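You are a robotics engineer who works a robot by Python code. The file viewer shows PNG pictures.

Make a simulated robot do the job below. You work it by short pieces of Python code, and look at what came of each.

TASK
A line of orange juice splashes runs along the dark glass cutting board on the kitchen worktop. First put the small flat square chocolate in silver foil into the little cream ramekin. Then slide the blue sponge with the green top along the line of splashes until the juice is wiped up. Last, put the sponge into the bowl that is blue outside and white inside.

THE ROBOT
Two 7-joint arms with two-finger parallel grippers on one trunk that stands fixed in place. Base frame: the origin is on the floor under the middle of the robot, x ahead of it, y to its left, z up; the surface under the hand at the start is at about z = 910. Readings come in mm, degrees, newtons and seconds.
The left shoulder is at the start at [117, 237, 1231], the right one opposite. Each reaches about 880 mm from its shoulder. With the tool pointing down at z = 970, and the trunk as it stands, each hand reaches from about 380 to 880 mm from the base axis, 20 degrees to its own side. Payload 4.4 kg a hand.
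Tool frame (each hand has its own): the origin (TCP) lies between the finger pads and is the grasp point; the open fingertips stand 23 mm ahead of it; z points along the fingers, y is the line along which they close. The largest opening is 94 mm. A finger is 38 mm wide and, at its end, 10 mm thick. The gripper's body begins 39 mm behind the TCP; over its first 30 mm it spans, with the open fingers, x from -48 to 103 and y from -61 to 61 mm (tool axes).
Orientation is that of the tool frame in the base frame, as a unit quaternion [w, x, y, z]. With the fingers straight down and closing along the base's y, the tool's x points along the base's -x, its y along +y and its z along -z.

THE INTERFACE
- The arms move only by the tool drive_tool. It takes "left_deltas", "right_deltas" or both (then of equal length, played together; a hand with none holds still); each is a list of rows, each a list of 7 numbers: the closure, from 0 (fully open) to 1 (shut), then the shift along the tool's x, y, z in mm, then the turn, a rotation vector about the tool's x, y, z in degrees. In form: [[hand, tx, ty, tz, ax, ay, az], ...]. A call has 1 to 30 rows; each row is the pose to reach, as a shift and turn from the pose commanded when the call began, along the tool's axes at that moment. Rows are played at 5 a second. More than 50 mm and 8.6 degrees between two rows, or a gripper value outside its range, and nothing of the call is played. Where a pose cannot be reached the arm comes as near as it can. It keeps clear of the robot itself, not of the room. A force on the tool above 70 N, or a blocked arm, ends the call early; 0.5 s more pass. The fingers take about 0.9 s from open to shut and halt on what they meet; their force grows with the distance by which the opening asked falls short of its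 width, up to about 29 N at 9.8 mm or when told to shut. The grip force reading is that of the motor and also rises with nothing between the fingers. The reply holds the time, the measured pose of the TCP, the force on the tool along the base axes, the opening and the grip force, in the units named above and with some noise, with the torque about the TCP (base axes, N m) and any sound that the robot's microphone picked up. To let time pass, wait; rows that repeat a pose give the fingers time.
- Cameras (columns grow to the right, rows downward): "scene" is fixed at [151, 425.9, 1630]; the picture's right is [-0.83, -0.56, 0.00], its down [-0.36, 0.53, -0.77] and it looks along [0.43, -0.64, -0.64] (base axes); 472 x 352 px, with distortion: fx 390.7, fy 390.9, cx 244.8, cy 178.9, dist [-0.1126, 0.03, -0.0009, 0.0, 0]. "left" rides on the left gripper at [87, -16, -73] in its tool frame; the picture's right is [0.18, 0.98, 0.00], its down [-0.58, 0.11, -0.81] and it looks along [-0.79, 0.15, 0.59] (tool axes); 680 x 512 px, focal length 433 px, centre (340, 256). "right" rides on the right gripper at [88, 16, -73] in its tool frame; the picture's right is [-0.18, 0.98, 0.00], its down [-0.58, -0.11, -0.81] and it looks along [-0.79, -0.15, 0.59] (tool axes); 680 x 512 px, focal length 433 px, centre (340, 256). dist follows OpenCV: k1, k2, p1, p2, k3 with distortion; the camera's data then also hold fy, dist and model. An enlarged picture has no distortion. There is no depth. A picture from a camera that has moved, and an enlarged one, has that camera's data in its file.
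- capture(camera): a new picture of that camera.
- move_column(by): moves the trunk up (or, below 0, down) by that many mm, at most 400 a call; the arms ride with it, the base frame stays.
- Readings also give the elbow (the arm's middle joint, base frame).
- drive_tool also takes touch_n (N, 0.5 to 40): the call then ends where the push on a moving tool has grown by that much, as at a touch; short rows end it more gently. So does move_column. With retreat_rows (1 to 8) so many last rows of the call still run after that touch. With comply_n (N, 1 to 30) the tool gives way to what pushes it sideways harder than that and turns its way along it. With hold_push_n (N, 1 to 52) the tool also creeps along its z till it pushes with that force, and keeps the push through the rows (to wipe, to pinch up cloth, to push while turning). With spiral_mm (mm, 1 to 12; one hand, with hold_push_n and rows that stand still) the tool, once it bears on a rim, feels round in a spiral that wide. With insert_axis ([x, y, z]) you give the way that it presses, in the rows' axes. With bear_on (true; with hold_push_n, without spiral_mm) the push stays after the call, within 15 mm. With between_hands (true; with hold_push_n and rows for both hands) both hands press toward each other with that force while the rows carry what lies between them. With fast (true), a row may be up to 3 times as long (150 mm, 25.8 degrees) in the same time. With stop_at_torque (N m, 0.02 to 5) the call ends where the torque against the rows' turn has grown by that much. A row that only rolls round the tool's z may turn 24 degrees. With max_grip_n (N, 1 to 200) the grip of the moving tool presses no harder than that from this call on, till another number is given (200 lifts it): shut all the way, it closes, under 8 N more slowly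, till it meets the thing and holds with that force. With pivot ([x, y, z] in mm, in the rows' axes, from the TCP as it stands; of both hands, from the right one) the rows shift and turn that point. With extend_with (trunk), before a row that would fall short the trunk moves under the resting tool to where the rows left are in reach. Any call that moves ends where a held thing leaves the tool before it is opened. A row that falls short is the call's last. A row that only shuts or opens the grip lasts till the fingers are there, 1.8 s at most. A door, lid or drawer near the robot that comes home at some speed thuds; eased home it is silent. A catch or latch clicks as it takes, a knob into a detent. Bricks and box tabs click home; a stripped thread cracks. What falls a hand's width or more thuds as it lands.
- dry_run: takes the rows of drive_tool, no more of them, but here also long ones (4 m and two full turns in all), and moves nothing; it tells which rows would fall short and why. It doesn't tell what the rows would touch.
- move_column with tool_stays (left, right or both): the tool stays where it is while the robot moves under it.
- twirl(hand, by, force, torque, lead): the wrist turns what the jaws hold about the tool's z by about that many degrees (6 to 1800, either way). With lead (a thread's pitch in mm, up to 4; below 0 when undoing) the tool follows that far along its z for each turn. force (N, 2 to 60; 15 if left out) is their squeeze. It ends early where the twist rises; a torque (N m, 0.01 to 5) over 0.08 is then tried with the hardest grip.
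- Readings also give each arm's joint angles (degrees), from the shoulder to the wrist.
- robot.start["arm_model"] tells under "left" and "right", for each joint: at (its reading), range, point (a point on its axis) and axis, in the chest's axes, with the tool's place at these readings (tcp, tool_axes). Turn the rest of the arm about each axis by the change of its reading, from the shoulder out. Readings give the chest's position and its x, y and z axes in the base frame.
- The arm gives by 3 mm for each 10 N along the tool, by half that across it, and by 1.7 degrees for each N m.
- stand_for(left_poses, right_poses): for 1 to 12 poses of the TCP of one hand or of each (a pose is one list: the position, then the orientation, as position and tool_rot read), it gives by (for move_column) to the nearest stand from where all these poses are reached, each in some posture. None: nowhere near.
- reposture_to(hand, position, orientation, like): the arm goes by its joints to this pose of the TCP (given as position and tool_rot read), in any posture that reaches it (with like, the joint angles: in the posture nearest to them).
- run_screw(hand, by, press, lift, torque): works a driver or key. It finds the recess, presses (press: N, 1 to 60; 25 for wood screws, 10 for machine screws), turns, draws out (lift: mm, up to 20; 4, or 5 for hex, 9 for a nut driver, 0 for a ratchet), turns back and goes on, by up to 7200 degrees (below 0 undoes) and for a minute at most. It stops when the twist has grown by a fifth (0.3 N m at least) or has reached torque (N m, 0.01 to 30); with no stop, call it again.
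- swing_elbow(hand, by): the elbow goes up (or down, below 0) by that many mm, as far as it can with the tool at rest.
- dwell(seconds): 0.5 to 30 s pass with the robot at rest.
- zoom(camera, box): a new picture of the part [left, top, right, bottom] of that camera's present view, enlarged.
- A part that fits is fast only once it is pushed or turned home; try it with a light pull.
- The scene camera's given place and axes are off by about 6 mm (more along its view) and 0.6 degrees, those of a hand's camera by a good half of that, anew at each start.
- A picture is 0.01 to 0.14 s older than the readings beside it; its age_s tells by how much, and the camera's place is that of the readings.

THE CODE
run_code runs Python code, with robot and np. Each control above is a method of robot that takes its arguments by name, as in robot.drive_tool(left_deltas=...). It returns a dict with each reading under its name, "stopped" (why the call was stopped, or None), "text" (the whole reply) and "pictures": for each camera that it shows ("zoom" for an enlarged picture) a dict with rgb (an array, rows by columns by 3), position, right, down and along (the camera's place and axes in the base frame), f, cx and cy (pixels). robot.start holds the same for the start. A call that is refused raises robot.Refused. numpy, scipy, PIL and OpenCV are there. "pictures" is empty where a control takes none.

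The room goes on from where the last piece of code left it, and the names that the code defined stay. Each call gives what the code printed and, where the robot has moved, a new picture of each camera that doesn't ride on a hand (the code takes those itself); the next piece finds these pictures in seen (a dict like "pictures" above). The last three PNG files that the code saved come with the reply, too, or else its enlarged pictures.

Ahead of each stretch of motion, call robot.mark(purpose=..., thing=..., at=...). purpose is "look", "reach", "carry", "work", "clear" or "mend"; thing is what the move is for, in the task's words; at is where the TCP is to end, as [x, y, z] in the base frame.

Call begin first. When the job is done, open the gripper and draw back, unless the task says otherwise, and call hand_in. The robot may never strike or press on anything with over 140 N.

Request:
begin()

```text
The code runs in /workdir/runs/start0.
t: 0.0
left_position: [587.1, 112.7, 1225.3]
left_tool_rot: [0.001, 0.0, 1.0, 0.0]
left_ft_force: [-0.6, -0.5, 0.3]
left_ft_torque: [-0.01, -0.02, 0.01]
left_opening: 93.9
left_finger_force: 0.1
left_joint angles: [99.9, 55.0, -61.9, 100.2, -76.9, 102.3, -110.7]
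left_elbow: [442.1, 414.6, 1307.8]
right_position: [412.8, -330.6, 1222.0]
right_tool_rot: [-0.001, 0.0, 1.0, 0.001]
right_ft_force: [-0.6, 0.2, 0.5]
right_ft_torque: [-0.01, -0.03, -0.02]
right_opening: 93.9
right_finger_force: 0.0
right_joint angles: [54.2, 92.8, -13.9, 130.8, -65.6, 106.5, -121.0]
right_elbow: [219.6, -594.7, 1272.2]
trunk travel left (down, up): [-222.0, 167.0]
chest position: [72.3, -0.7, 1213.5]
chest axes: [[0.9869, 0.0, -0.1613], [0.0, 1.0, 0.0], [0.1613, 0.0, 0.9869]]
at 0 s; pictures: scene
```

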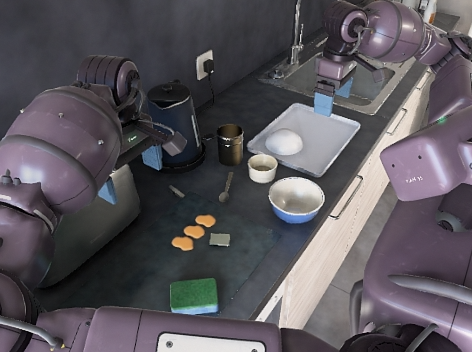

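```python
from PIL import Image
import cv2
print(robot.start.keys())
print(robot.start['arm_model'])
def save(p,name,scale=1):
    im=Image.fromarray(np.asarray(p['rgb']).astype(np.uint8))
    if scale!=1: im=im.resize((int(im.width*scale),int(im.height*scale)),Image.LANCZOS)
    im.save(name)
z1=robot.zoom(camera='scene',box=[140,130,340,330])['pictures']['zoom']
save(z1,'z1.png')
print({k:v for k,v in z1.items() if k!='rgb'},z1['rgb'].shape)
L0=robot.capture(camera='left')['pictures']['left']; save(L0,'L0.png')
R0=robot.capture(camera='right')['pictures']['right']; save(R0,'R0.png')
print({k:v for k,v in L0.items() if k!='rgb'})
print({k:v for k,v in R0.items() if k!='rgb'})
```

```text
dict_keys(['stopped', 'text', 't', 'left_position', 'left_tool_rot', 'left_ft_force', 'left_ft_torque', 'left_opening', 'left_finger_force', 'left_joint angles', 'left_elbow', 'right_position', 'right_tool_rot', 'right_ft_force', 'right_ft_torque', 'right_opening', 'right_finger_force', 'right_joint angles', 'right_elbow', 'trunk travel left (down, up)', 'chest position', 'chest axes', 'pictures', 'arm_model'])
{'left': {'at': [99.87, 54.99, -61.89, 100.23, -76.92, 102.27, -110.7], 'range': [[-66.0, 170.0], [-23.0, 147.0], [-147.0, 147.0], [2.0, 144.0], [-164.0, 164.0], [-115.0, 115.0], [-172.0, 172.0]], 'point': [[20.0, 170.8, 0.0], [41.5, 237.2, 24.5], [129.0, 298.5, 59.3], [347.3, 415.2, 151.0], [408.0, 326.4, 191.9], [480.1, 111.6, 254.3], [489.0, 111.6, 200.1]], 'axis': [[0.0, -0.9553, -0.2955], [-0.1713, -0.2911, 0.9412], [-0.7785, -0.5456, -0.3105], [0.4356, -0.1134, -0.893], [-0.3065, 0.9141, -0.2656], [0.923, 0.3536, 0.1518], [-0.1622, -0.0002, 0.9868]], 'slides': [False, False, False, False, False, False, False], 'tcp': [506.3, 111.6, 94.5], 'tool_axes': [[-0.9868, -0.0001, -0.1622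], [-0.0002, 1.0, 0.0002], [0.1622, 0.0002, -0.9868]]}, 'right': {'at': [54.17, 92.84, -13.93, 130.84, -65.58, 106.54, -121.01], 'range': [[-66.0, 170.0], [-23.0, 147.0], [-147.0, 147.0], [2.0, 144.0], [-164.0, 164.0], [-115.0, 115.0], [-172.0, 172.0]], 'point': [[20.0, -170.8, 0.0], [37.7, -242.1, 8.7], [60.3, -350.9, 25.3], [136.9, -596.8, 83.1], [206.3, -524.0, 139.0], [310.0, -330.8, 223.6], [318.9, -330.8, 169.3]], 'axis': [[0.0, -0.9553, 0.2955], [-0.5854, -0.2396, -0.7745], [0.2009, -0.9684, 0.1478], [-0.6214, -0.0094, 0.7834], [0.4416, 0.8218, 0.3601], [-0.8462, 0.5149, -0.1373], [0.1602, 0.0, -0.9871]], 'slides': [False, False, False, False, False, False, False], 'tcp': [336.0, -330.8, 63.7], 'tool_axes': [[-0.9871, -0.0004, -0.1602], [-0.0004, 1.0, -0.0001], [0.1602, 0.0, -0.9871]]}}
{'position': array([ 151. ,  425.9, 1630. ]), 'right': array([-0.8311, -0.5562,  0.    ]), 'down': array([-0.3563,  0.5324, -0.7678]), 'along': array([ 0.427 , -0.6381, -0.6406]), 'f': 670.9, 'cx': 244.4, 'cy': 84.5, 'age_s': 0.073} (351, 472, 3)
{'position': array([ 499.4,   94.3, 1298.2]), 'right': array([-1.836e-01,  9.830e-01,  9.000e-04]), 'down': array([0.5808, 0.1078, 0.8069]), 'along': array([ 0.7931,  0.1487, -0.5907]), 'f': 433.4, 'cx': 340.0, 'cy': 256.0, 'age_s': 0.042}
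{'position': array([ 326.6, -314.2, 1295.7]), 'right': array([ 1.837e-01,  9.830e-01, -7.000e-04]), 'down': array([ 0.583 , -0.1084,  0.8052]), 'along': array([ 0.7914, -0.1483, -0.5931]), 'f': 433.4, 'cx': 340.0, 'cy': 256.0, 'age_s': 0.039}
at 0 s; pictures: z1.png, L0.png, R0.png
```

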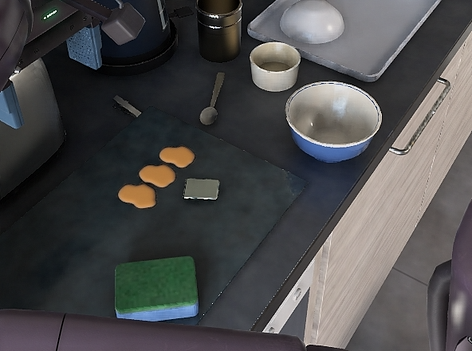

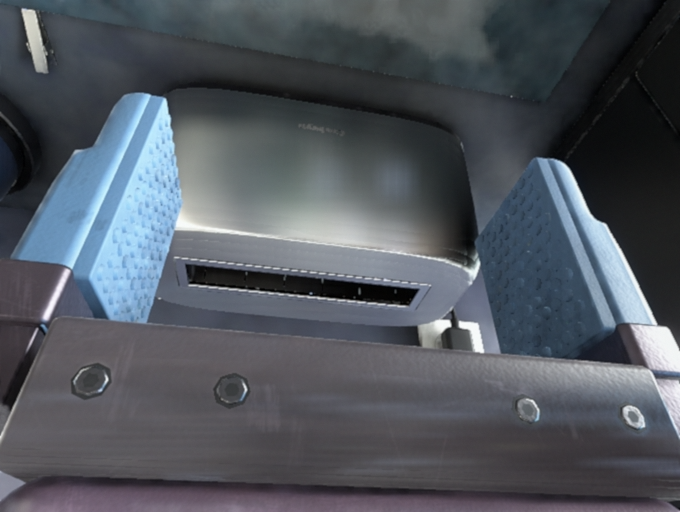

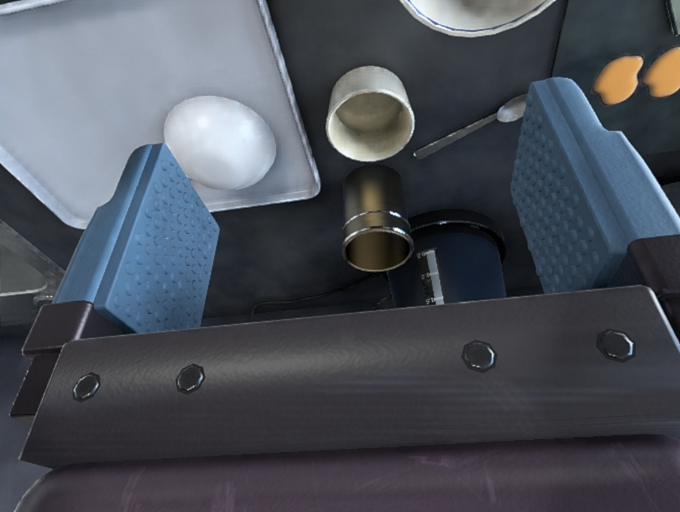

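```python
def ray(p,u,v):
    d=np.array(p['along'])+np.array(p['right'])*(u-p['cx'])/p['f']+np.array(p['down'])*(v-p['cy'])/p.get('fy',p['f'])
    return np.array(p['position'],float),d/np.linalg.norm(d)
def onz(p,u,v,z):
    o,d=ray(p,u,v); return o+d*(z-o[2])/d[2]
def proj(p,X):
    d=np.array(X,float)-np.array(p['position']); w=d@np.array(p['along'])
    return np.array([p['cx']+p['f']*(d@np.array(p['right']))/w,p['cy']+p['f']*(d@np.array(p['down']))/w])
def tri(*obs):
    A=np.zeros((3,3));b=np.zeros(3);rs=[]
    for p,u,v in obs:
        o,d=ray(p,u,v);M=np.eye(3)-np.outer(d,d);A+=M;b+=M@o;rs.append((o,M))
    X=np.linalg.solve(A,b)
    return X,[np.linalg.norm(M@(X-o)) for o,M in rs]
np.set_printoptions(precision=1,suppress=True)
zA=robot.zoom(camera='scene',box=[160,200,245,264])['pictures']['zoom']; save(zA,'zA.png',2)
zB=robot.zoom(camera='scene',box=[155,264,240,328])['pictures']['zoom']; save(zB,'zB.png',2)
zC=robot.zoom(camera='scene',box=[225,145,335,228])['pictures']['zoom']; save(zC,'zC.png',2)
for z in (zA,zB,zC): print(z['rgb'].shape,z['f'],z['cx'],z['cy'])
```

```text
(351, 472, 3) 2110.4 466.9 -114.1
(351, 472, 3) 2045.8 489.0 -447.9
(351, 472, 3) 1638.4 86.8 143.0
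at 0 s; pictures: zA.png, zB.png, zC.png
```

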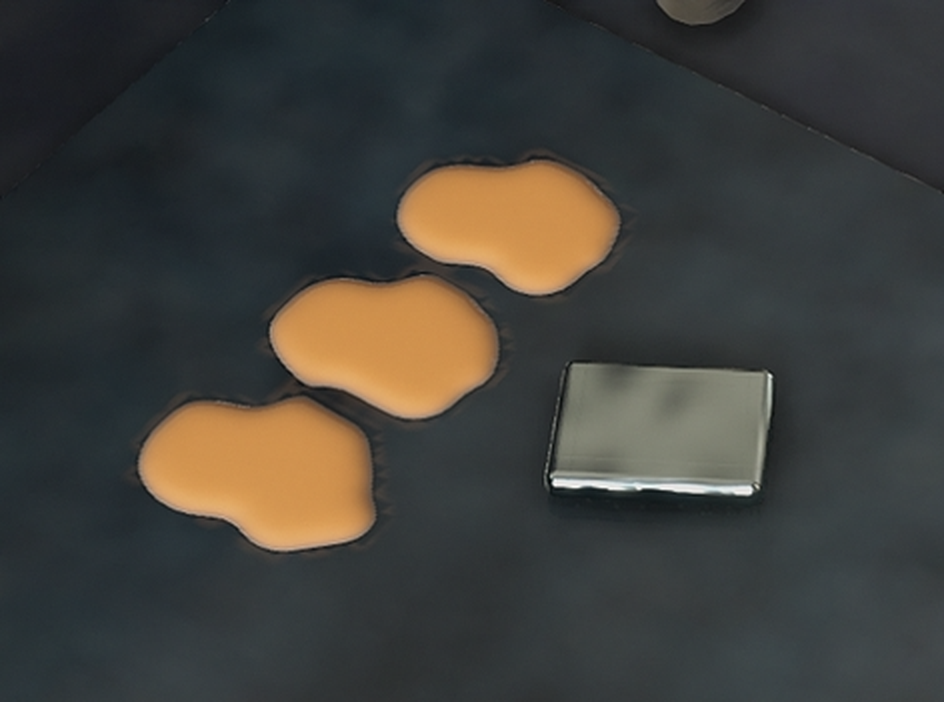

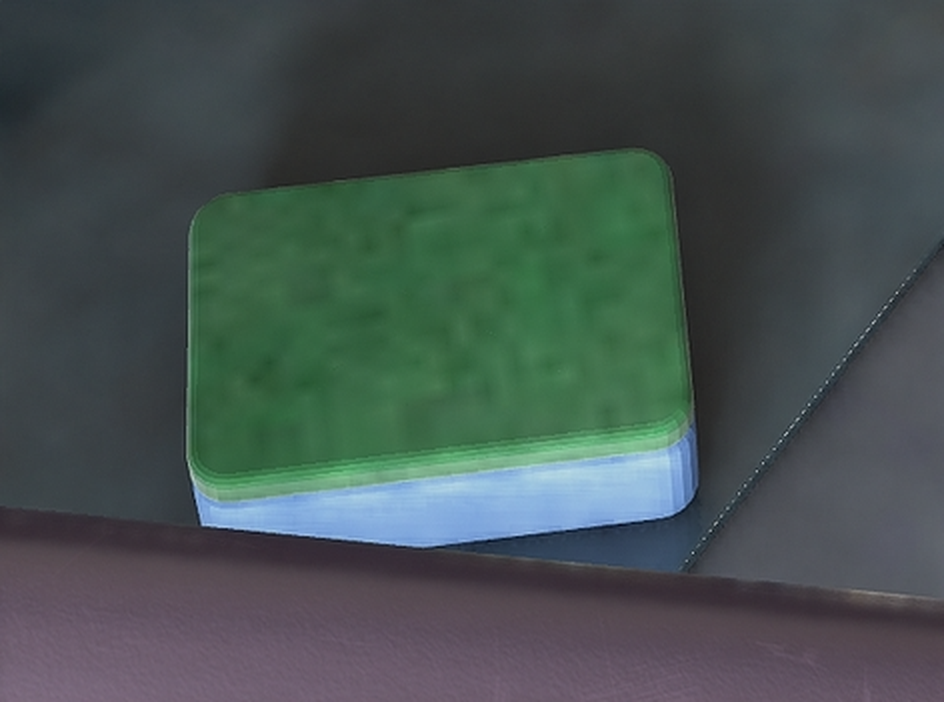

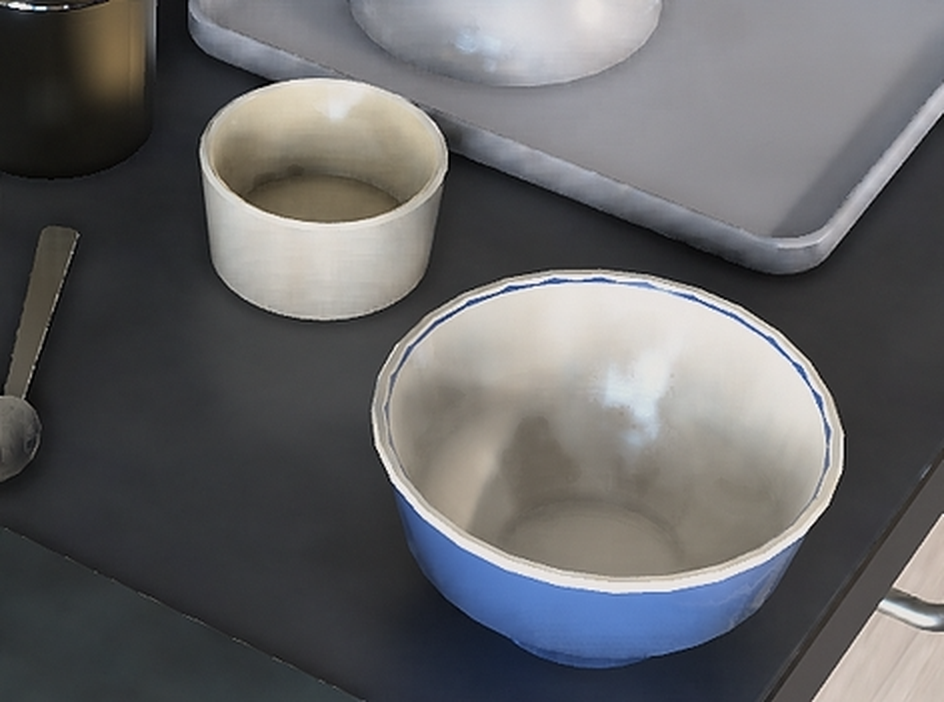

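```python
rA=robot.zoom(camera='right',box=[520,0,680,120])['pictures']['zoom']; save(rA,'rA.png',1.5)
rB=robot.zoom(camera='right',box=[290,0,570,210])['pictures']['zoom']; save(rB,'rB.png',1.5)
lA=robot.zoom(camera='left',box=[0,0,680,200])['pictures']['zoom']; save(lA,'lA.png',1.5)
for nm,pts,z,p in [('splash',[(510,222),(385,342),(260,470)],914,zA),('choc',[(568,363),(772,370),(760,487),(548,478)],920,zA),('sponge',[(190,198),(668,143),(692,420),(186,482)],944,zB)]:
    print(nm,[onz(p,u/2,v/2,z) for u,v in pts])
print(rA['rgb'].shape,rB['rgb'].shape)
```

```text
splash [array([619.2, -94.8, 914. ]), array([619.4, -49.2, 914. ]), array([618.1,  -4.3, 914. ])]
choc [array([577.2, -63.2, 920. ]), array([537.9, -87. , 920. ]), array([520.3, -57.7, 920. ]), array([560.3, -34. , 920. ])]
sponge [array([549.9, 110.7, 944. ]), array([479. ,  47.6, 944. ]), array([437.4,  95.1, 944. ]), array([508., 158., 944.])]
(512, 680, 3) (512, 680, 3)
at 0 s; pictures: rA.png, rB.png, lA.png
```

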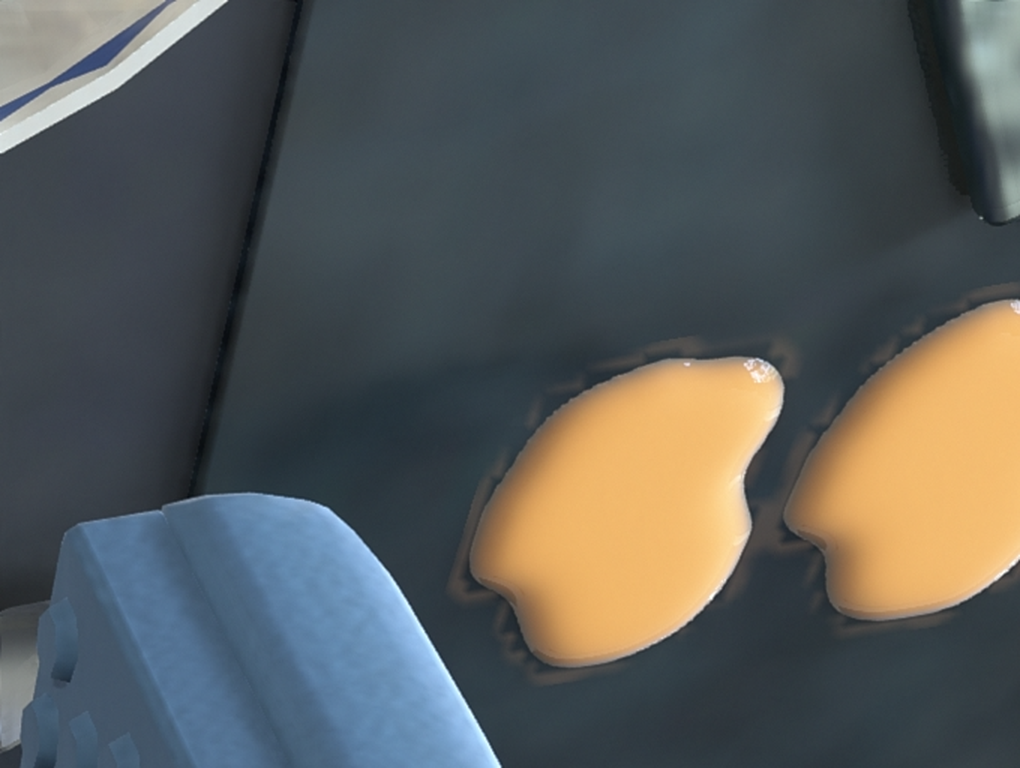

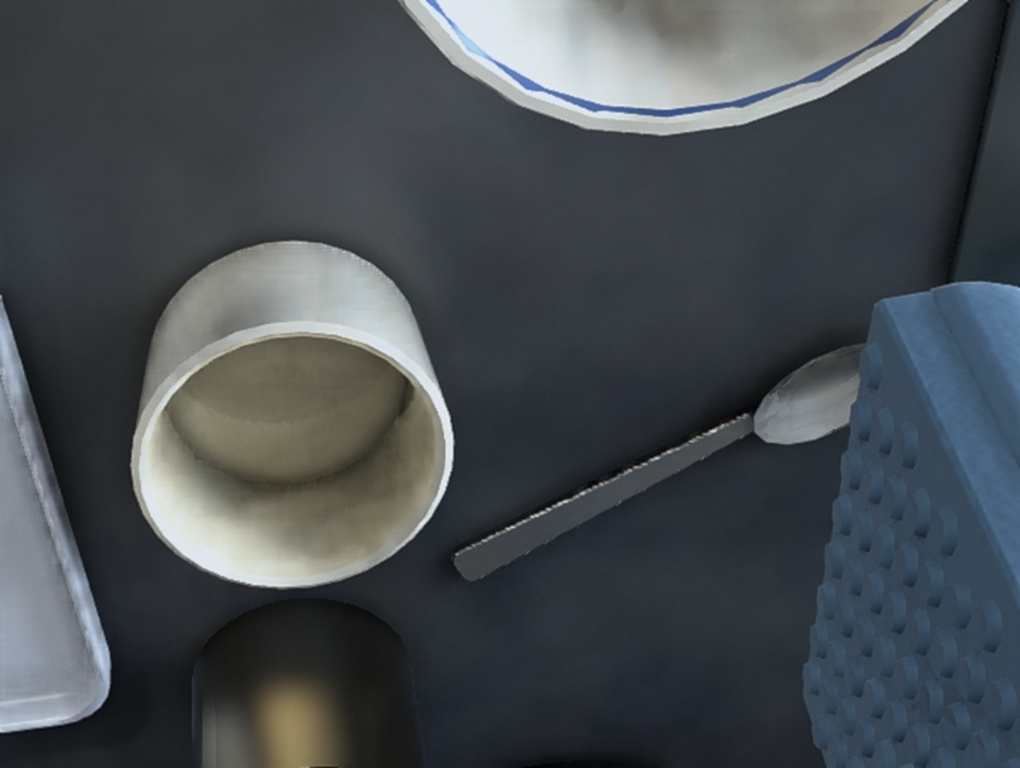

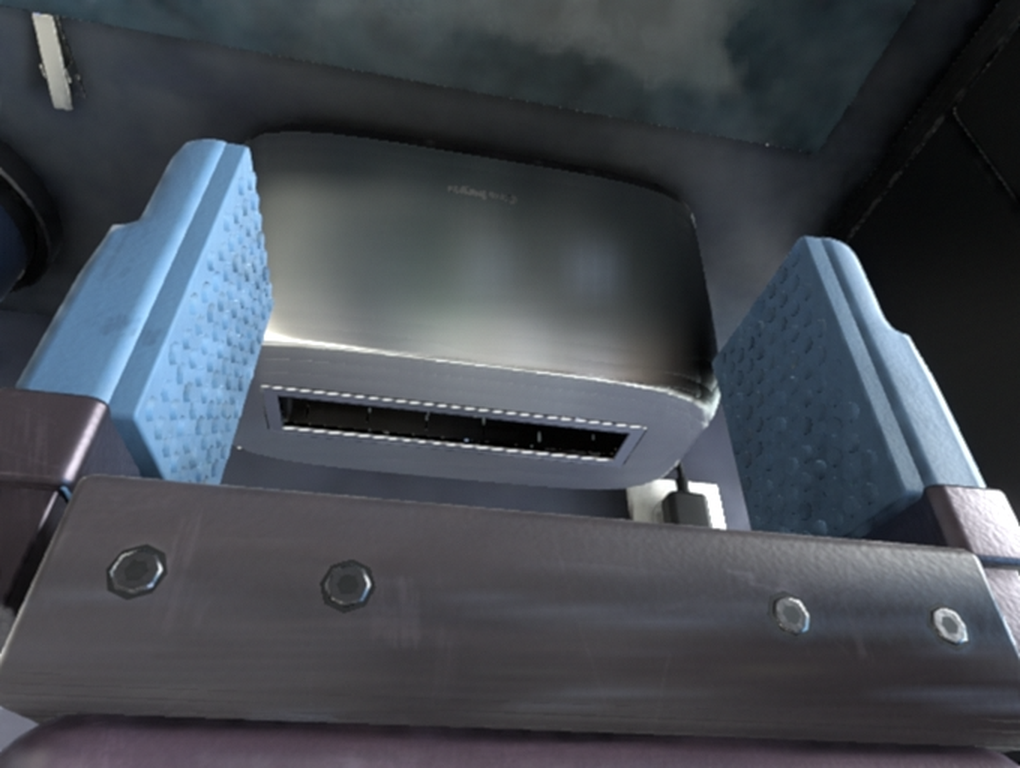

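```python
from scipy.optimize import least_squares
def orange_mask(p):
    a=p['rgb'].astype(int); return ((a[...,0]>150)&(a[...,0]-a[...,2]>60)).astype(np.uint8)
def blobs(p,z):
    m=orange_mask(p); cs,_=cv2.findContours(m,cv2.RETR_EXTERNAL,cv2.CHAIN_APPROX_NONE); out=[]
    for c in cs:
        if cv2.contourArea(c)<30: continue
        P=np.array([onz(p,u,v,z)[:2] for u,v in c[:,0,:]]).astype(np.float32)
        M=cv2.moments(P); out.append((np.array([M['m10']/M['m00'],M['m01']/M['m00']]),P.min(0),P.max(0),round(M['m00'])))
    return out
for z in (905,910,915,920):
    print(z); print(' s',blobs(zA,z)); print(' r',blobs(rA,z))
print('choc corner',tri((zA,568/2,363/2),(rA,1000/1.5,222/1.5)))
print('spoon end',tri((zC,60/2,228/2),(rB,460/1.5,570/1.5)))
def fitc(obs,x0):
    def res(x):
        r=[]
        for p,pts,s in obs:
            for u,v in pts:
                r.append(np.linalg.norm(onz(p,u/s,v/s,x[2])[:2]-x[:2])-x[3])
        return r
    s=least_squares(res,x0); return s.x,np.abs(s.fun).max()
ram_s=[(199,152),(320,78),(449,158),(325,231),(240,97),(410,101),(230,203),(420,203)]
ram_r=[(132,465),(295,321),(454,450),(290,589),(170,375),(410,355),(175,555),(410,541)]
print('ramekin',fitc([(zC,ram_s,2),(rB,ram_r,1.5)],[600,-300,960,40]))
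bowl_s=[(371,420),(590,268),(845,440),(620,594),(450,298),(760,325),(440,537),(790,542)]
bowl_r=[(400,0),(450,62),(515,105),(585,130),(665,136),(745,125),(830,96),(905,52),(968,0)]
print('bowl',fitc([(zC,bowl_s,2),(rB,bowl_r,1.5)],[450,-250,980,70]))
print('ramekin base',fitc([(zC,[(320,321),(240,298),(400,298),(215,268),(425,270)],2),(rB,[(295,240),(200,272),(380,268),(160,320),(410,305)],1.5)],[600,-300,910,40]))
```

```text
905
 s [(array([623.6,  -9.8]), array([594.3, -30.1], dtype=float32), array([650.9,   8.6], dtype=float32), 1567), (array([625.1, -55.2]), array([599.8, -75.8], dtype=float32), array([651.2, -36.3], dtype=float32), 1507), (array([ 625.2, -101.4]), array([ 600.6, -121.5], dtype=float32), array([651.3, -82.9], dtype=float32), 1466)]
 r [(array([612.9, -89.8]), array([ 588.3, -109.4], dtype=float32), array([639.2, -71.6], dtype=float32), 1447), (array([615.1, -47.1]), array([587.5, -63.8], dtype=float32), array([639.1, -28.2], dtype=float32), 1133)]
910
 s [(array([620.3,  -6.8]), array([591.2, -27. ], dtype=float32), array([647.5,  11.5], dtype=float32), 1545), (array([621.8, -51.9]), array([596.7, -72.3], dtype=float32), array([647.7, -33.1], dtype=float32), 1486), (array([621.9, -97.7]), array([ 597.5, -117.7], dtype=float32), array([647.8, -79.4], dtype=float32), 1445)]
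 r [(array([609.2, -92.6]), array([ 584.9, -112.1], dtype=float32), array([635.2, -74.7], dtype=float32), 1410), (array([611.4, -50.5]), array([584.2, -67. ], dtype=float32), array([635.1, -31.9], dtype=float32), 1104)]
915
 s [(array([617.1,  -3.8]), array([588.1, -23.8], dtype=float32), array([644. ,  14.4], dtype=float32), 1524), (array([618.6, -48.6]), array([593.6, -68.9], dtype=float32), array([644.3, -29.9], dtype=float32), 1465), (array([618.6, -94.1]), array([ 594.4, -113.9], dtype=float32), array([644.4, -75.9], dtype=float32), 1425)]
 r [(array([605.6, -95.5]), array([ 581.6, -114.7], dtype=float32), array([631.2, -77.8], dtype=float32), 1374), (array([607.7, -53.9]), array([580.8, -70.2], dtype=float32), array([631.1, -35.5], dtype=float32), 1076)]
920
 s [(array([613.8,  -0.8]), array([585.1, -20.7], dtype=float32), array([640.6,  17.3], dtype=float32), 1502), (array([615.3, -45.3]), array([590.5, -65.4], dtype=float32), array([640.8, -26.7], dtype=float32), 1445), (array([615.4, -90.5]), array([ 591.3, -110.2], dtype=float32), array([640.9, -72.4], dtype=float32), 1406)]
 r [(array([601.9, -98.4]), array([ 578.2, -117.3], dtype=float32), array([627.2, -80.9], dtype=float32), 1338), (array([604. , -57.3]), array([577.5, -73.4], dtype=float32), array([627.1, -39.2], dtype=float32), 1048)]
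choc corner (array([571.2, -61.3, 919.7]), [np.float64(5.31750170266064), np.float64(5.317501702660679)])
spoon end (array([ 674.1, -290. ,  911.5]), [np.float64(5.205354946344735), np.float64(5.205354946344915)])
ramekin (array([ 593.3, -334.5,  953.4,   42.4]), np.float64(7.02984474066605))
bowl (array([ 438.4, -238.7,  981.1,   66.9]), np.float64(8.294522100579712))
ramekin base (array([ 595. , -334.3,  922. ,   46.6]), np.float64(8.405221887470198))
at 0 s; pictures: none, as the robot has not moved
```

```python
from scipy.spatial.transform import Rotation as Rot
def q2R(q): return Rot.from_quat([q[1],q[2],q[3],q[0]]).as_matrix()
def R2q(R):
    q=Rot.from_matrix(R).as_quat(); return [float(q[3]),float(q[0]),float(q[1]),float(q[2])]
RD=np.diag([-1.,1,-1])
def Ry(yaw): return Rot.from_euler('z',yaw,degrees=True).as_matrix()@RD
st=robot.start
def toolcam(p,r,h):
    R=q2R(r[h+'_tool_rot']);t=np.array(r[h+'_position'])
    q=dict(p); q['position']=R.T@(p['position']-t)
    for k in('right','down','along'): q[k]=R.T@p[k]
    return q
tc=toolcam(R0,st,'right'); print(tc['position'])
def onx(p,u,v,x):
    o,d=ray(p,u,v); return o+d*(x-o[0])/d[0]
im=cv2.resize(R0['rgb'].copy(),None,fx=2,fy=2,interpolation=cv2.INTER_CUBIC)
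for X in [(19,47,23),(-19,47,23),(19,-47,23),(-19,-47,23),(19,57,23),(19,-57,23),(19,47,-23),(19,-47,-23)]:
    uv=proj(tc,X); print(X,uv); cv2.circle(im,(int(uv[0]*2),int(uv[1]*2)),4,(255,0,0),1)
Image.fromarray(im).save('f.png')
for uv in [(531,83),(548,80),(572,82),(602,127),(622,133),(675,228)]: print(uv,onx(tc,*uv,19))
def pose(p,yaw): return [float(x) for x in p]+R2q(Ry(yaw))
print(robot.stand_for(right_poses=[pose([543,-60,939],31),pose([590,-334,945],31),pose([590,-334,945],0)])['text'])
print(robot.stand_for(left_poses=[pose([490,103,945],42),pose([612,60,945],0),pose([612,-130,945],0),pose([435,-239,960],0),pose([435,-239,960],-40)])['text'])
print('toaster',[onz(L0,u,v,910) for u,v in [(175,88),(350,103),(455,130)]])
print('board',[onz(L0,u,v,914) for u,v in [(60,14),(540,103),(608,2)]],[onz(z1,u,v,914) for u,v in [(152,107),(306,183),(200,320)]])
```

```text
[ 86.3  16.5 -73.5]
(19, 47, 23) [514.1  84.4]
(-19, 47, 23) [497.8 192.8]
(19, -47, 23) [159.8 140.8]
(-19, -47, 23) [216.1 227.7]
(19, 57, 23) [557.4  77.5]
(19, -57, 23) [126.9 146. ]
(19, 47, -23) [573.7 229.4]
(19, -47, -23) [106.4 280.4]
(531, 83) [19.  50.8 22.5]
(548, 80) [19.  54.7 22.6]
(572, 82) [19.  59.5 20.4]
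(602, 127) [19.  60.5  3.3]
(622, 133) [19.  63.5  0.6]
(675, 228) [ 19.   62.9 -25.1]
by: 0.0
by: -100.0
toaster [array([773.4, -20.5, 910. ]), array([758.3, 153.4, 910. ]), array([770.2, 272.2, 910. ])]
board [array([ 716. , -107.3,  914. ]), array([720.4, 342. , 914. ]), array([622. , 344.9, 914. ])] [array([ 720. , -158.2,  914. ]), array([ 434.6, -154.8,  914. ]), array([431.8,  99.9, 914. ])]
at 0 s; pictures: scene, f.png
```

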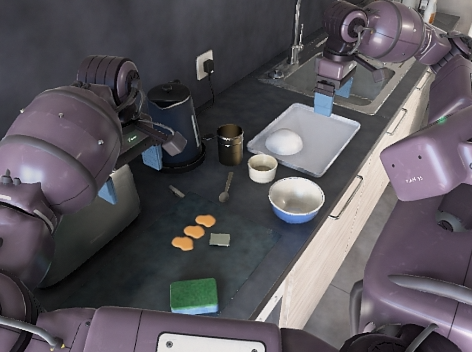

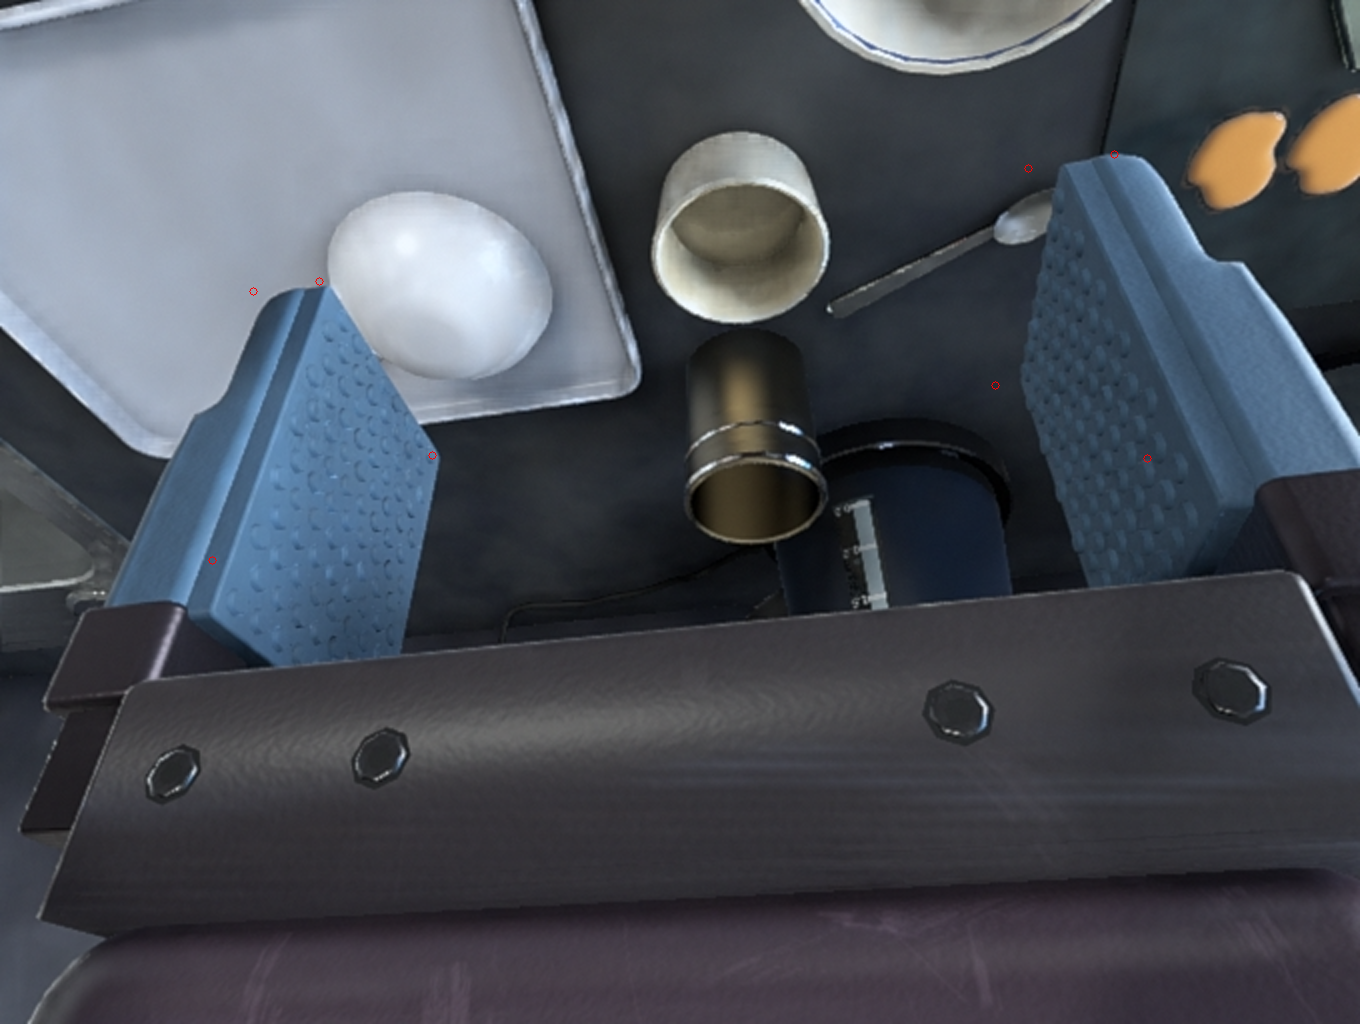

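```python
from scipy.interpolate import CubicSpline, PchipInterpolator
from scipy.spatial.transform import Slerp
cmd={h:(np.array(st[h+'_position'],float),q2R(st[h+'_tool_rot'])) for h in('left','right')}
grip={'left':0.,'right':0.}
def g_of(mm): return float(np.clip(1-mm/94.,0,1))
def torows(h,traj,base=None):
    p0,R0_=base or cmd[h]
    return [[float(g)]+[float(x) for x in R0_.T@(np.array(p)-p0)]+[float(x) for x in Rot.from_matrix(R0_.T@R).as_rotvec(degrees=True)] for p,R,g in traj]
def show(r,h):
    print('t',r['t'],'stop',r['stopped'],'pos',r[h+'_position'],'q',r[h+'_tool_rot'],'F',r[h+'_ft_force'],'T',r[h+'_ft_torque'],'open',r[h+'_opening'],'gf',r[h+'_finger_force'],'J',r[h+'_joint angles'],'elbow',r[h+'_elbow'])
    for k in r:
        if 'sound' in k or 'hear' in k: print(k,r[k])
def play(h,traj,**kw):
    r=robot.drive_tool(**{h+'_deltas':torows(h,traj)},**kw)
    if r['stopped'] or 'hold_push_n' in kw: cmd[h]=(np.array(r[h+'_position'],float),q2R(r[h+'_tool_rot']))
    else: cmd[h]=(np.array(traj[-1][0],float),traj[-1][1])
    grip[h]=traj[-1][2]; show(r,h); return r
def rounded(pts,rad):
    pts=[np.array(p,float) for p in pts]; out=[pts[0]]
    for i in range(1,len(pts)-1):
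        a,b,c=pts[i-1:i+2]; la,lc=np.linalg.norm(a-b),np.linalg.norm(c-b)
        ra=min(rad,la*(1 if i==1 else .5)); rc=min(rad,lc*(1 if i==len(pts)-2 else .5))
        A=b+(a-b)/la*ra; C=b+(c-b)/lc*rc
        for t in np.linspace(0,1,20): out.append((1-t)**2*A+2*t*(1-t)*b+t*t*C)
    out.append(pts[-1]); return np.array(out)
def ease(n,a=.3):
    t=np.linspace(0,1,2001); v=np.minimum(1,np.minimum(t,1-t)/a); v=np.sin(v*np.pi/2)**1+.05
    s=np.cumsum(v); s=(s-s[0])/(s[-1]-s[0]); return np.interp(np.arange(1,n+1)/n,t,s)
def path(h,pts,R1=None,g1=None,n=10,rad=50,rspan=(0,1),gspan=(0,1),base=None,g0=None):
    p0,Ra=base or cmd[h]; g0=grip[h] if g0 is None else g0
    R1=Ra if R1 is None else R1; g1=g0 if g1 is None else g1
    C=rounded([p0]+list(pts),rad); L=np.r_[0,np.cumsum(np.linalg.norm(np.diff(C,axis=0),axis=1)+1e-9)]
    sl=Slerp([0,1],Rot.from_matrix([Ra,R1])); T=[]
    for s in ease(n):
        p=np.array([np.interp(s*L[-1],L,C[:,k]) for k in range(3)])
        a=np.clip((s-rspan[0])/(rspan[1]-rspan[0]),0,1); b=np.clip((s-gspan[0])/(gspan[1]-gspan[0]),0,1)
        T.append((p,sl(a).as_matrix(),g0+(g1-g0)*b))
    return T
def dry(h,T,base=None): print(robot.dry_run(**{h+'_deltas':torows(h,T,base)})['text'])
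for h in('left','right'):
    for p,y in [([490,103,945],42),([612,60,945],0),([612,-130,945],0),([435,-239,960],0),([435,-239,960],-40),([435,-239,1040],-40),([435,-239,960],-70),([435,-239,960],30)]:
        print(h,p,y,robot.stand_for(**{h+'_poses':[pose(p,y)]})['text'])
dry('right',[(np.array(p),Ry(y),0) for p,y in [([520,-75,1020],31),([543,-60,939],31),([543,-60,1030],31),([590,-334,1030],15),([590,-334,945],15),([590,-334,1040],15),([490,103,1040],42),([490,103,945],42),([612,60,960],0),([612,60,945],0),([612,-130,945],0),([612,-130,1040],0),([435,-239,1040],0),([435,-239,960],0)]])
dry('left',[(np.array(p),Ry(y),0) for p,y in [([490,103,1040],42),([490,103,945],42),([612,60,960],0),([612,60,945],0),([612,-130,945],0),([612,-130,1040],0),([435,-239,1040],-50),([435,-239,960],-50)]])
```

```text
left [490, 103, 945] 42 by: 0.0
left [612, 60, 945] 0 by: 0.0
left [612, -130, 945] 0 by: -100.0
left [435, -239, 960] 0 by: 0.0
left [435, -239, 960] -40 by: 0.0
left [435, -239, 1040] -40 by: -200.0
left [435, -239, 960] -70 by: 0.0
left [435, -239, 960] 30 by: 0.0
right [490, 103, 945] 42 by: 0.0
right [612, 60, 945] 0 by: -200.0
right [612, -130, 945] 0 by: 0.0
right [435, -239, 960] 0 by: 0.0
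right [435, -239, 960] -40 by: 0.0
right [435, -239, 1040] -40 by: 0.0
right [435, -239, 960] -70 by: 0.0
right [435, -239, 960] 30 by: 0.0
every row is in reach
left hand would fall short: row 7, 8 (row 7: the arm would meet the other arm; short by 14.0 mm and 3.0 degrees; another posture of the arm reaches the last pose; with extend_with the robot looks for a place from which the rows are in reach)
at 0 s; pictures: scene
```

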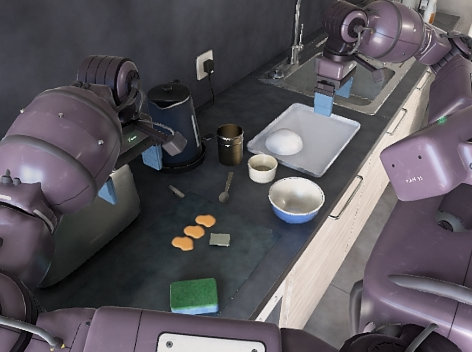

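```python
robot.mark(purpose='reach',thing='small flat square chocolate in silver foil',at=[543,-61,939])
T=path('right',[[510,-88,1085],[530,-69,1000]],Ry(31),g_of(54),n=12,rad=90,rspan=(0,.9),gspan=(0.1,.9))
r1=play('right',T)
R1=robot.capture(camera='right')['pictures']['right']; save(R1,'R1.png',1.5)
```

```text
t 2.9 stop None pos [530.4, -69.2, 998.8] q [-0.002, -0.267, 0.964, 0.0] F [-0.4, 1.0, -0.1] T [-0.03, 0.01, 0.01] open 54.0 gf 0.0 J [75.0, 44.9, -63.2, 112.4, -101.7, 94.7, -130.6] elbow [444.4, -405.4, 1142.5]
at 3 s; pictures: scene, R1.png
```

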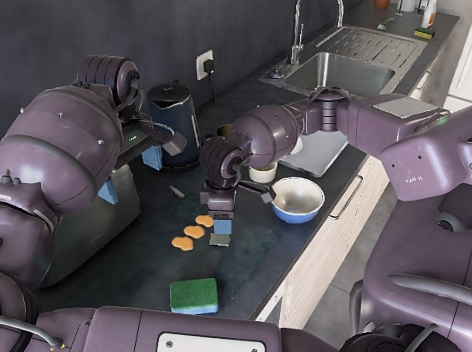

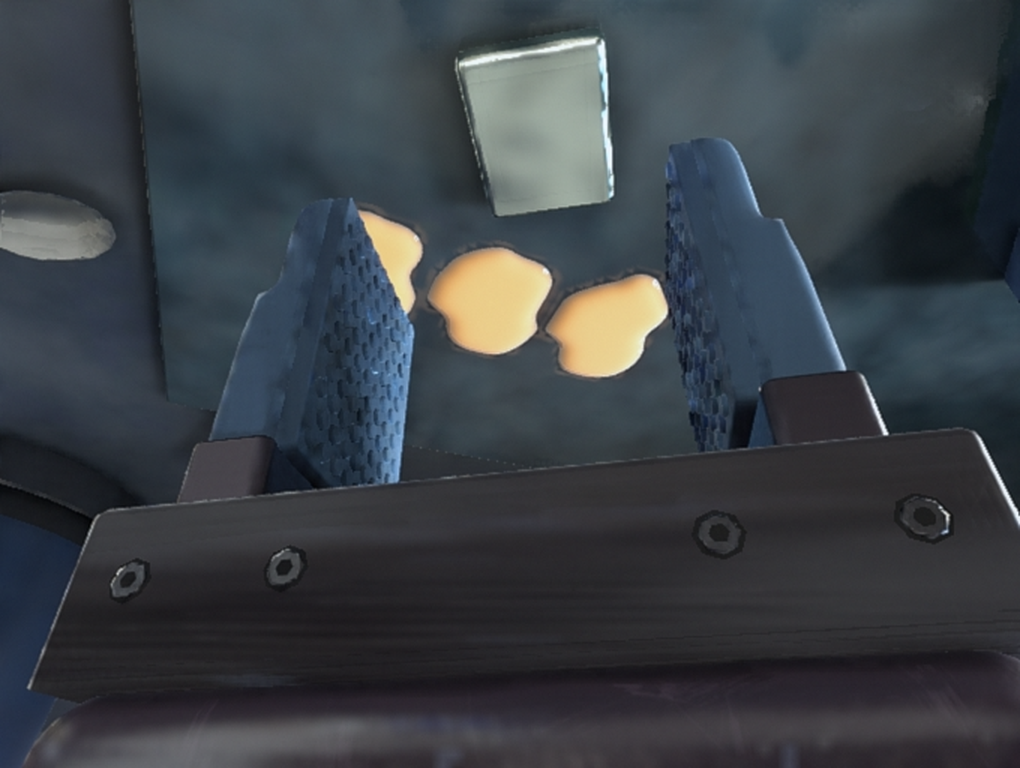

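```python
rC=robot.zoom(camera='right',box=[170,0,520,264])['pictures']['zoom']; save(rC,'rC.png',2)
sD=robot.zoom(camera='scene',box=[180,195,260,255])['pictures']['zoom']; save(sD,'sD.png',2)
sE=robot.zoom(camera='scene',box=[85,135,185,210])['pictures']['zoom']; save(sE,'sE.png',2)
for z in (910,915,920): print(z,blobs(rC,z))
```

```text
910 [(array([611.8,  -1.3]), array([582. , -21.2], dtype=float32), array([639.7,  17.3], dtype=float32), 1594), (array([613.5, -47.2]), array([587.8, -67.7], dtype=float32), array([640.1, -27.8], dtype=float32), 1563), (array([602.9, -85. ]), array([588.5, -99. ], dtype=float32), array([627.3, -75. ], dtype=float32), 364)]
915 [(array([606.9,  -4.3]), array([578. , -23.6], dtype=float32), array([633.9,  13.7], dtype=float32), 1498), (array([608.4, -48.8]), array([583.5, -68.8], dtype=float32), array([634.2, -30.1], dtype=float32), 1469), (array([598.2, -85.4]), array([584.2, -99. ], dtype=float32), array([621.9, -75.8], dtype=float32), 342)]
920 [(array([601.9,  -7.4]), array([573.9, -26.1], dtype=float32), array([628.,  10.], dtype=float32), 1405), (array([603.4, -50.5]), array([579.3, -69.8], dtype=float32), array([628.4, -32.3], dtype=float32), 1377), (array([593.5, -85.9]), array([579.9, -99.1], dtype=float32), array([616.4, -76.6], dtype=float32), 321)]
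at 3 s; pictures: rC.png, sD.png, sE.png
```

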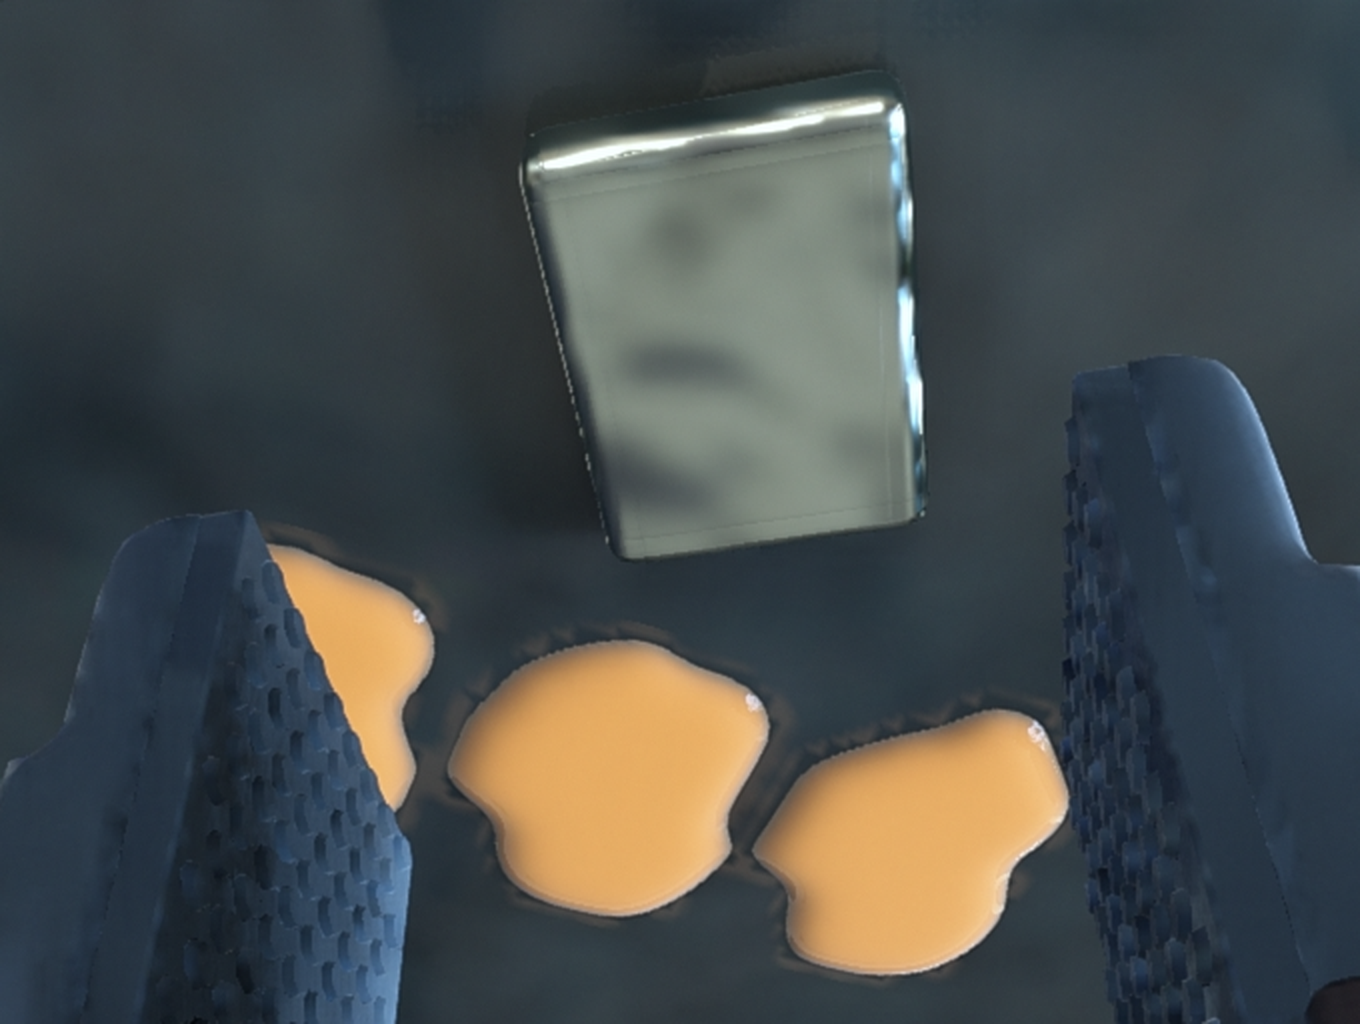

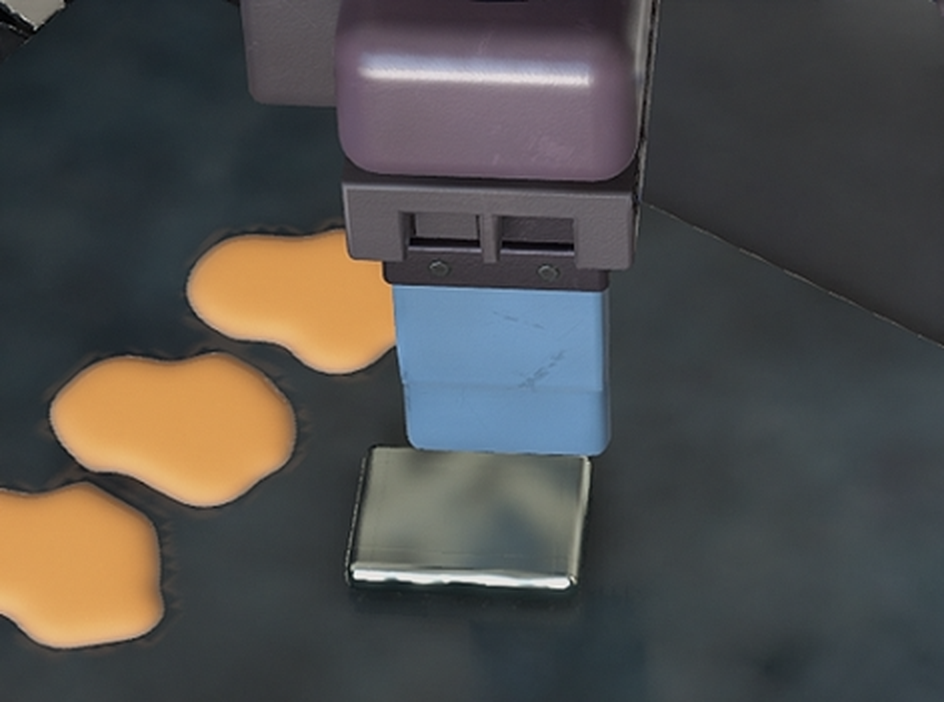

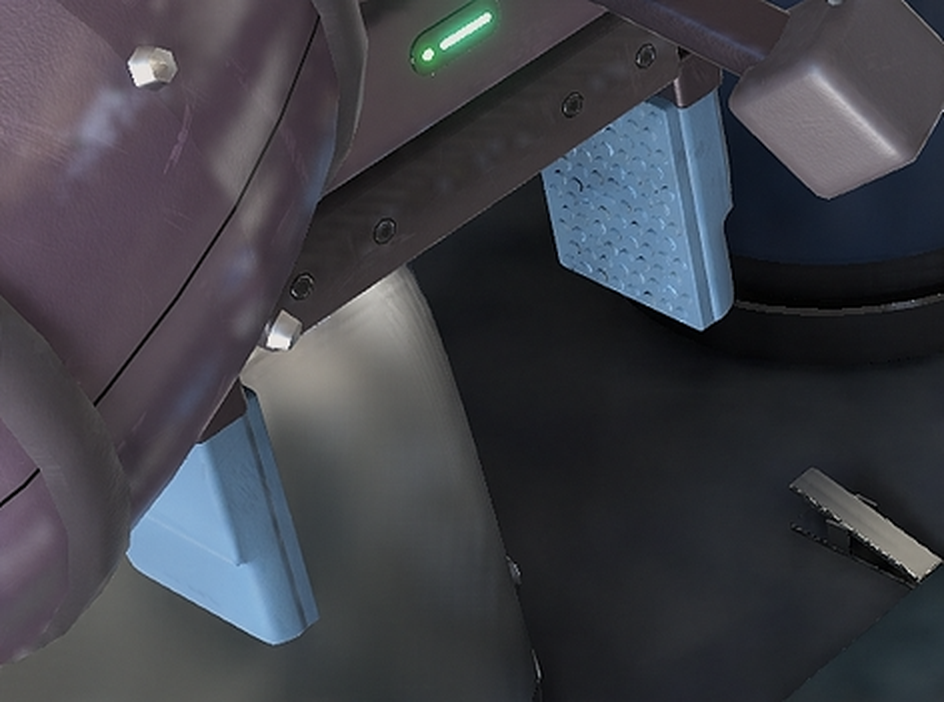

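```python
def corr(p,e):
    B=np.array([p['right'],p['down'],p['along']]).T
    q=dict(p); q['position']=np.array(p['position'])+B@e[:3]
    B2=B@Rot.from_rotvec(e[3:6],degrees=True).as_matrix()
    q['right'],q['down'],q['along']=B2.T; return q
def tw(r,h,X): return np.array(r[h+'_position'])+q2R(r[h+'_tool_rot'])@np.array(X,float)
def cen(p,i,z=914): return proj(p,np.r_[blobs(p,z)[i][0],z])
known=[('r',R0,st,'right',(19,47,23),(531,82.5),.3),('r',R0,st,'right',(-19,47,23),(512,190),.6),('r',R0,st,'right',(19,-47,23),(164.5,142.5),.3),('r',R0,st,'right',(-19,-47,23),(219.5,228.5),.3),
('r',rC,r1,'right',(19,27,23),(536.5,186),.3),('r',rC,r1,'right',(19,-27,23),(125,254),.3),('r',rC,r1,'right',(-19,-27,23),(206,424),.3),
('s',sE,r1,'left',(19,-47,23),(351,165.5),.7),('s',sE,r1,'left',(-19,-47,23),(281,132),.7),('s',sE,r1,'left',(19,47,23),(159.5,310),.7),
('s',sD,r1,'right',(19,36,22),(305.5,227.5),1),('s',sD,r1,'right',(-19,36,22),(204,223.5),1),
('l',L0,st,'left',(19,-47,23),(166,97),.4),('l',L0,st,'left',(-19,-47,23),(181,205),.7),('l',L0,st,'left',(19,47,23),(535,157),.4),('l',L0,st,'left',(-19,47,23),(477,240),.5)]
feat={'s1':[('s',zA,cen(zA,2)),('r',rA,cen(rA,0))],'s2':[('s',zA,cen(zA,1)),('r',rC,cen(rC,1))],'s3':[('s',zA,cen(zA,0)),('r',rC,cen(rC,0))],
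'c1':[('s',zA,(566/2,361/2)),('r',rC,(612/2,564/2)),('r',rA,(985/1.5,226/1.5))],'c2':[('s',zA,(775/2,369/2)),('r',rC,(518/2,168/2))],'c3':[('s',zA,(763/2,488/2)),('r',rC,(908/2,98/2))],'c4':[('s',zA,(545/2,478/2)),('r',rC,(929/2,518/2))],
'spoon':[('s',zC,(30,113.5)),('r',rB,(459/1.5,570/1.5))],'tip2':[('r',rA,(784/1.5,520/1.5)),('r',rC,(449/2,772/2))]}
circ={'ram':[('s',zC,ram_s,2),('r',rB,ram_r,1.5)],'bowl':[('s',zC,bowl_s,2),('r',rB,bowl_r,1.5)]}
c0={'ram':[590,-334,955,42],'bowl':[435,-239,980,68]}
def BA(zfix={}):
    fk=list(feat);ck=list(circ)
    x0=np.r_[np.zeros(19),np.concatenate([tri(*[(p,*uv) for c,p,uv in feat[k]])[0] for k in fk]),np.concatenate([c0[k] for k in ck])]
    def err(p,X,uv): return (proj(p,X)-np.array(uv))*((X-p['position'])@p['along'])/p['f']
    def res(x):
        E={'s':x[:6],'r':x[6:12],'l':x[12:18]}
        r=list(x[:6]/[4,4,7,.4,.4,.4])+list(x[6:12]/[2,2,3,.25,.25,.25])+list(x[12:18]/[2,2,3,.25,.25,.25])+[(x[18]-.3)/.5]
        for c,p,rd,h,X,uv,s in known:
            X=np.array(X,float);X[1]+=np.sign(X[1])*x[18]; r+=list(err(corr(p,E[c]),tw(rd,h,X),uv)/s)
        for i,k in enumerate(fk):
            for c,p,uv in feat[k]: r+=list(err(corr(p,E[c]),x[19+3*i:22+3*i],uv)/.7)
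            if k in zfix: r.append((x[21+3*i]-zfix[k])/.7)
        o=19+3*len(fk)
        for i,k in enumerate(ck):
            y=x[o+4*i:o+4*i+4]
            for c,p,pts,s in circ[k]:
                q=corr(p,E[c]); r+=[(np.linalg.norm(onz(q,u/s,v/s,y[2])[:2]-y[:2])-y[3])/1. for u,v in pts]
        return np.array(r)
    s=least_squares(res,x0); x=s.x; o=19+3*len(fk)
    print('rms',np.sqrt(np.mean(s.fun**2)),'max',np.abs(s.fun).max(),np.round(x[:19],2).tolist())
    F={k:x[19+3*i:22+3*i] for i,k in enumerate(fk)}; F.update({k:x[o+4*i:o+4*i+4] for i,k in enumerate(ck)})
    for k in F: print(k,F[k])
    return {'s':x[:6],'r':x[6:12],'l':x[12:18]},F
E,F=BA()
cc=np.mean([F['c%d'%i] for i in(1,2,3,4)],0); d=F['c1']-F['c2']+F['c4']-F['c3']; e=F['c4']-F['c1']+F['c3']-F['c2']
print(cc,np.linalg.norm(d)/2,np.linalg.norm(e)/2,np.degrees(np.arctan2(d[1],d[0])),np.degrees(np.arctan2(e[1],e[0])))
print('ramekin base',fitc([(corr(zC,E['s']),[(320,321),(240,298),(400,298)],2),(corr(rB,E['r']),[(295,240),(200,272),(380,268)],1.5)],[600,-300,910,40]))
print('ramekin floor',fitc([(corr(zC,E['s']),[(325,173),(260,186),(385,191)],2),(corr(rB,E['r']),[(285,486),(200,452),(375,452),(165,405)],1.5)],[585,-330,915,35]))
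print('ramekin inner rim',fitc([(corr(zC,E['s']),[(208,152),(320,85),(440,158),(325,222)],2),(corr(rB,E['r']),[(146,465),(295,334),(443,450),(290,580)],1.5)],[585,-330,955,35]))
```

```text
rms 0.8224637820718106 max 3.1544880236694817 [2.68, 0.48, -5.53, -0.19, 0.29, 0.16, -1.62, -0.7, -0.66, -0.3, -0.16, 0.35, -0.41, -2.54, 2.43, 0.08, -0.0, -0.09, 1.58]
s1 [611.1 -95.2 912.5]
s2 [611.7 -49.8 912.6]
s3 [610.2  -4.6 912.9]
c1 [570.4 -64.  917.9]
c2 [529.  -87.1 919.3]
c3 [510.4 -56.4 920.7]
c4 [551.9 -32.9 919.6]
spoon [ 669.3 -292.6  912.5]
tip2 [616.5 -72.2 912.9]
ram [ 589.8 -336.3  951.6   42.4]
bowl [ 434.3 -239.5  979.3   70. ]
[540.4 -60.1 919.4] 47.59571926993066 36.097514470358995 29.319306908418636 120.8539562269692
ramekin base (array([ 590.2, -336. ,  908.8,   38.2]), np.float64(0.39716993959603997))
ramekin floor (array([ 589. , -335.1,  915.9,   35. ]), np.float64(0.8336407226918041))
ramekin inner rim (array([ 589.3, -335.8,  952.3,   38.8]), np.float64(0.8483604714243711))
at 3 s; pictures: none, as the robot has not moved
```

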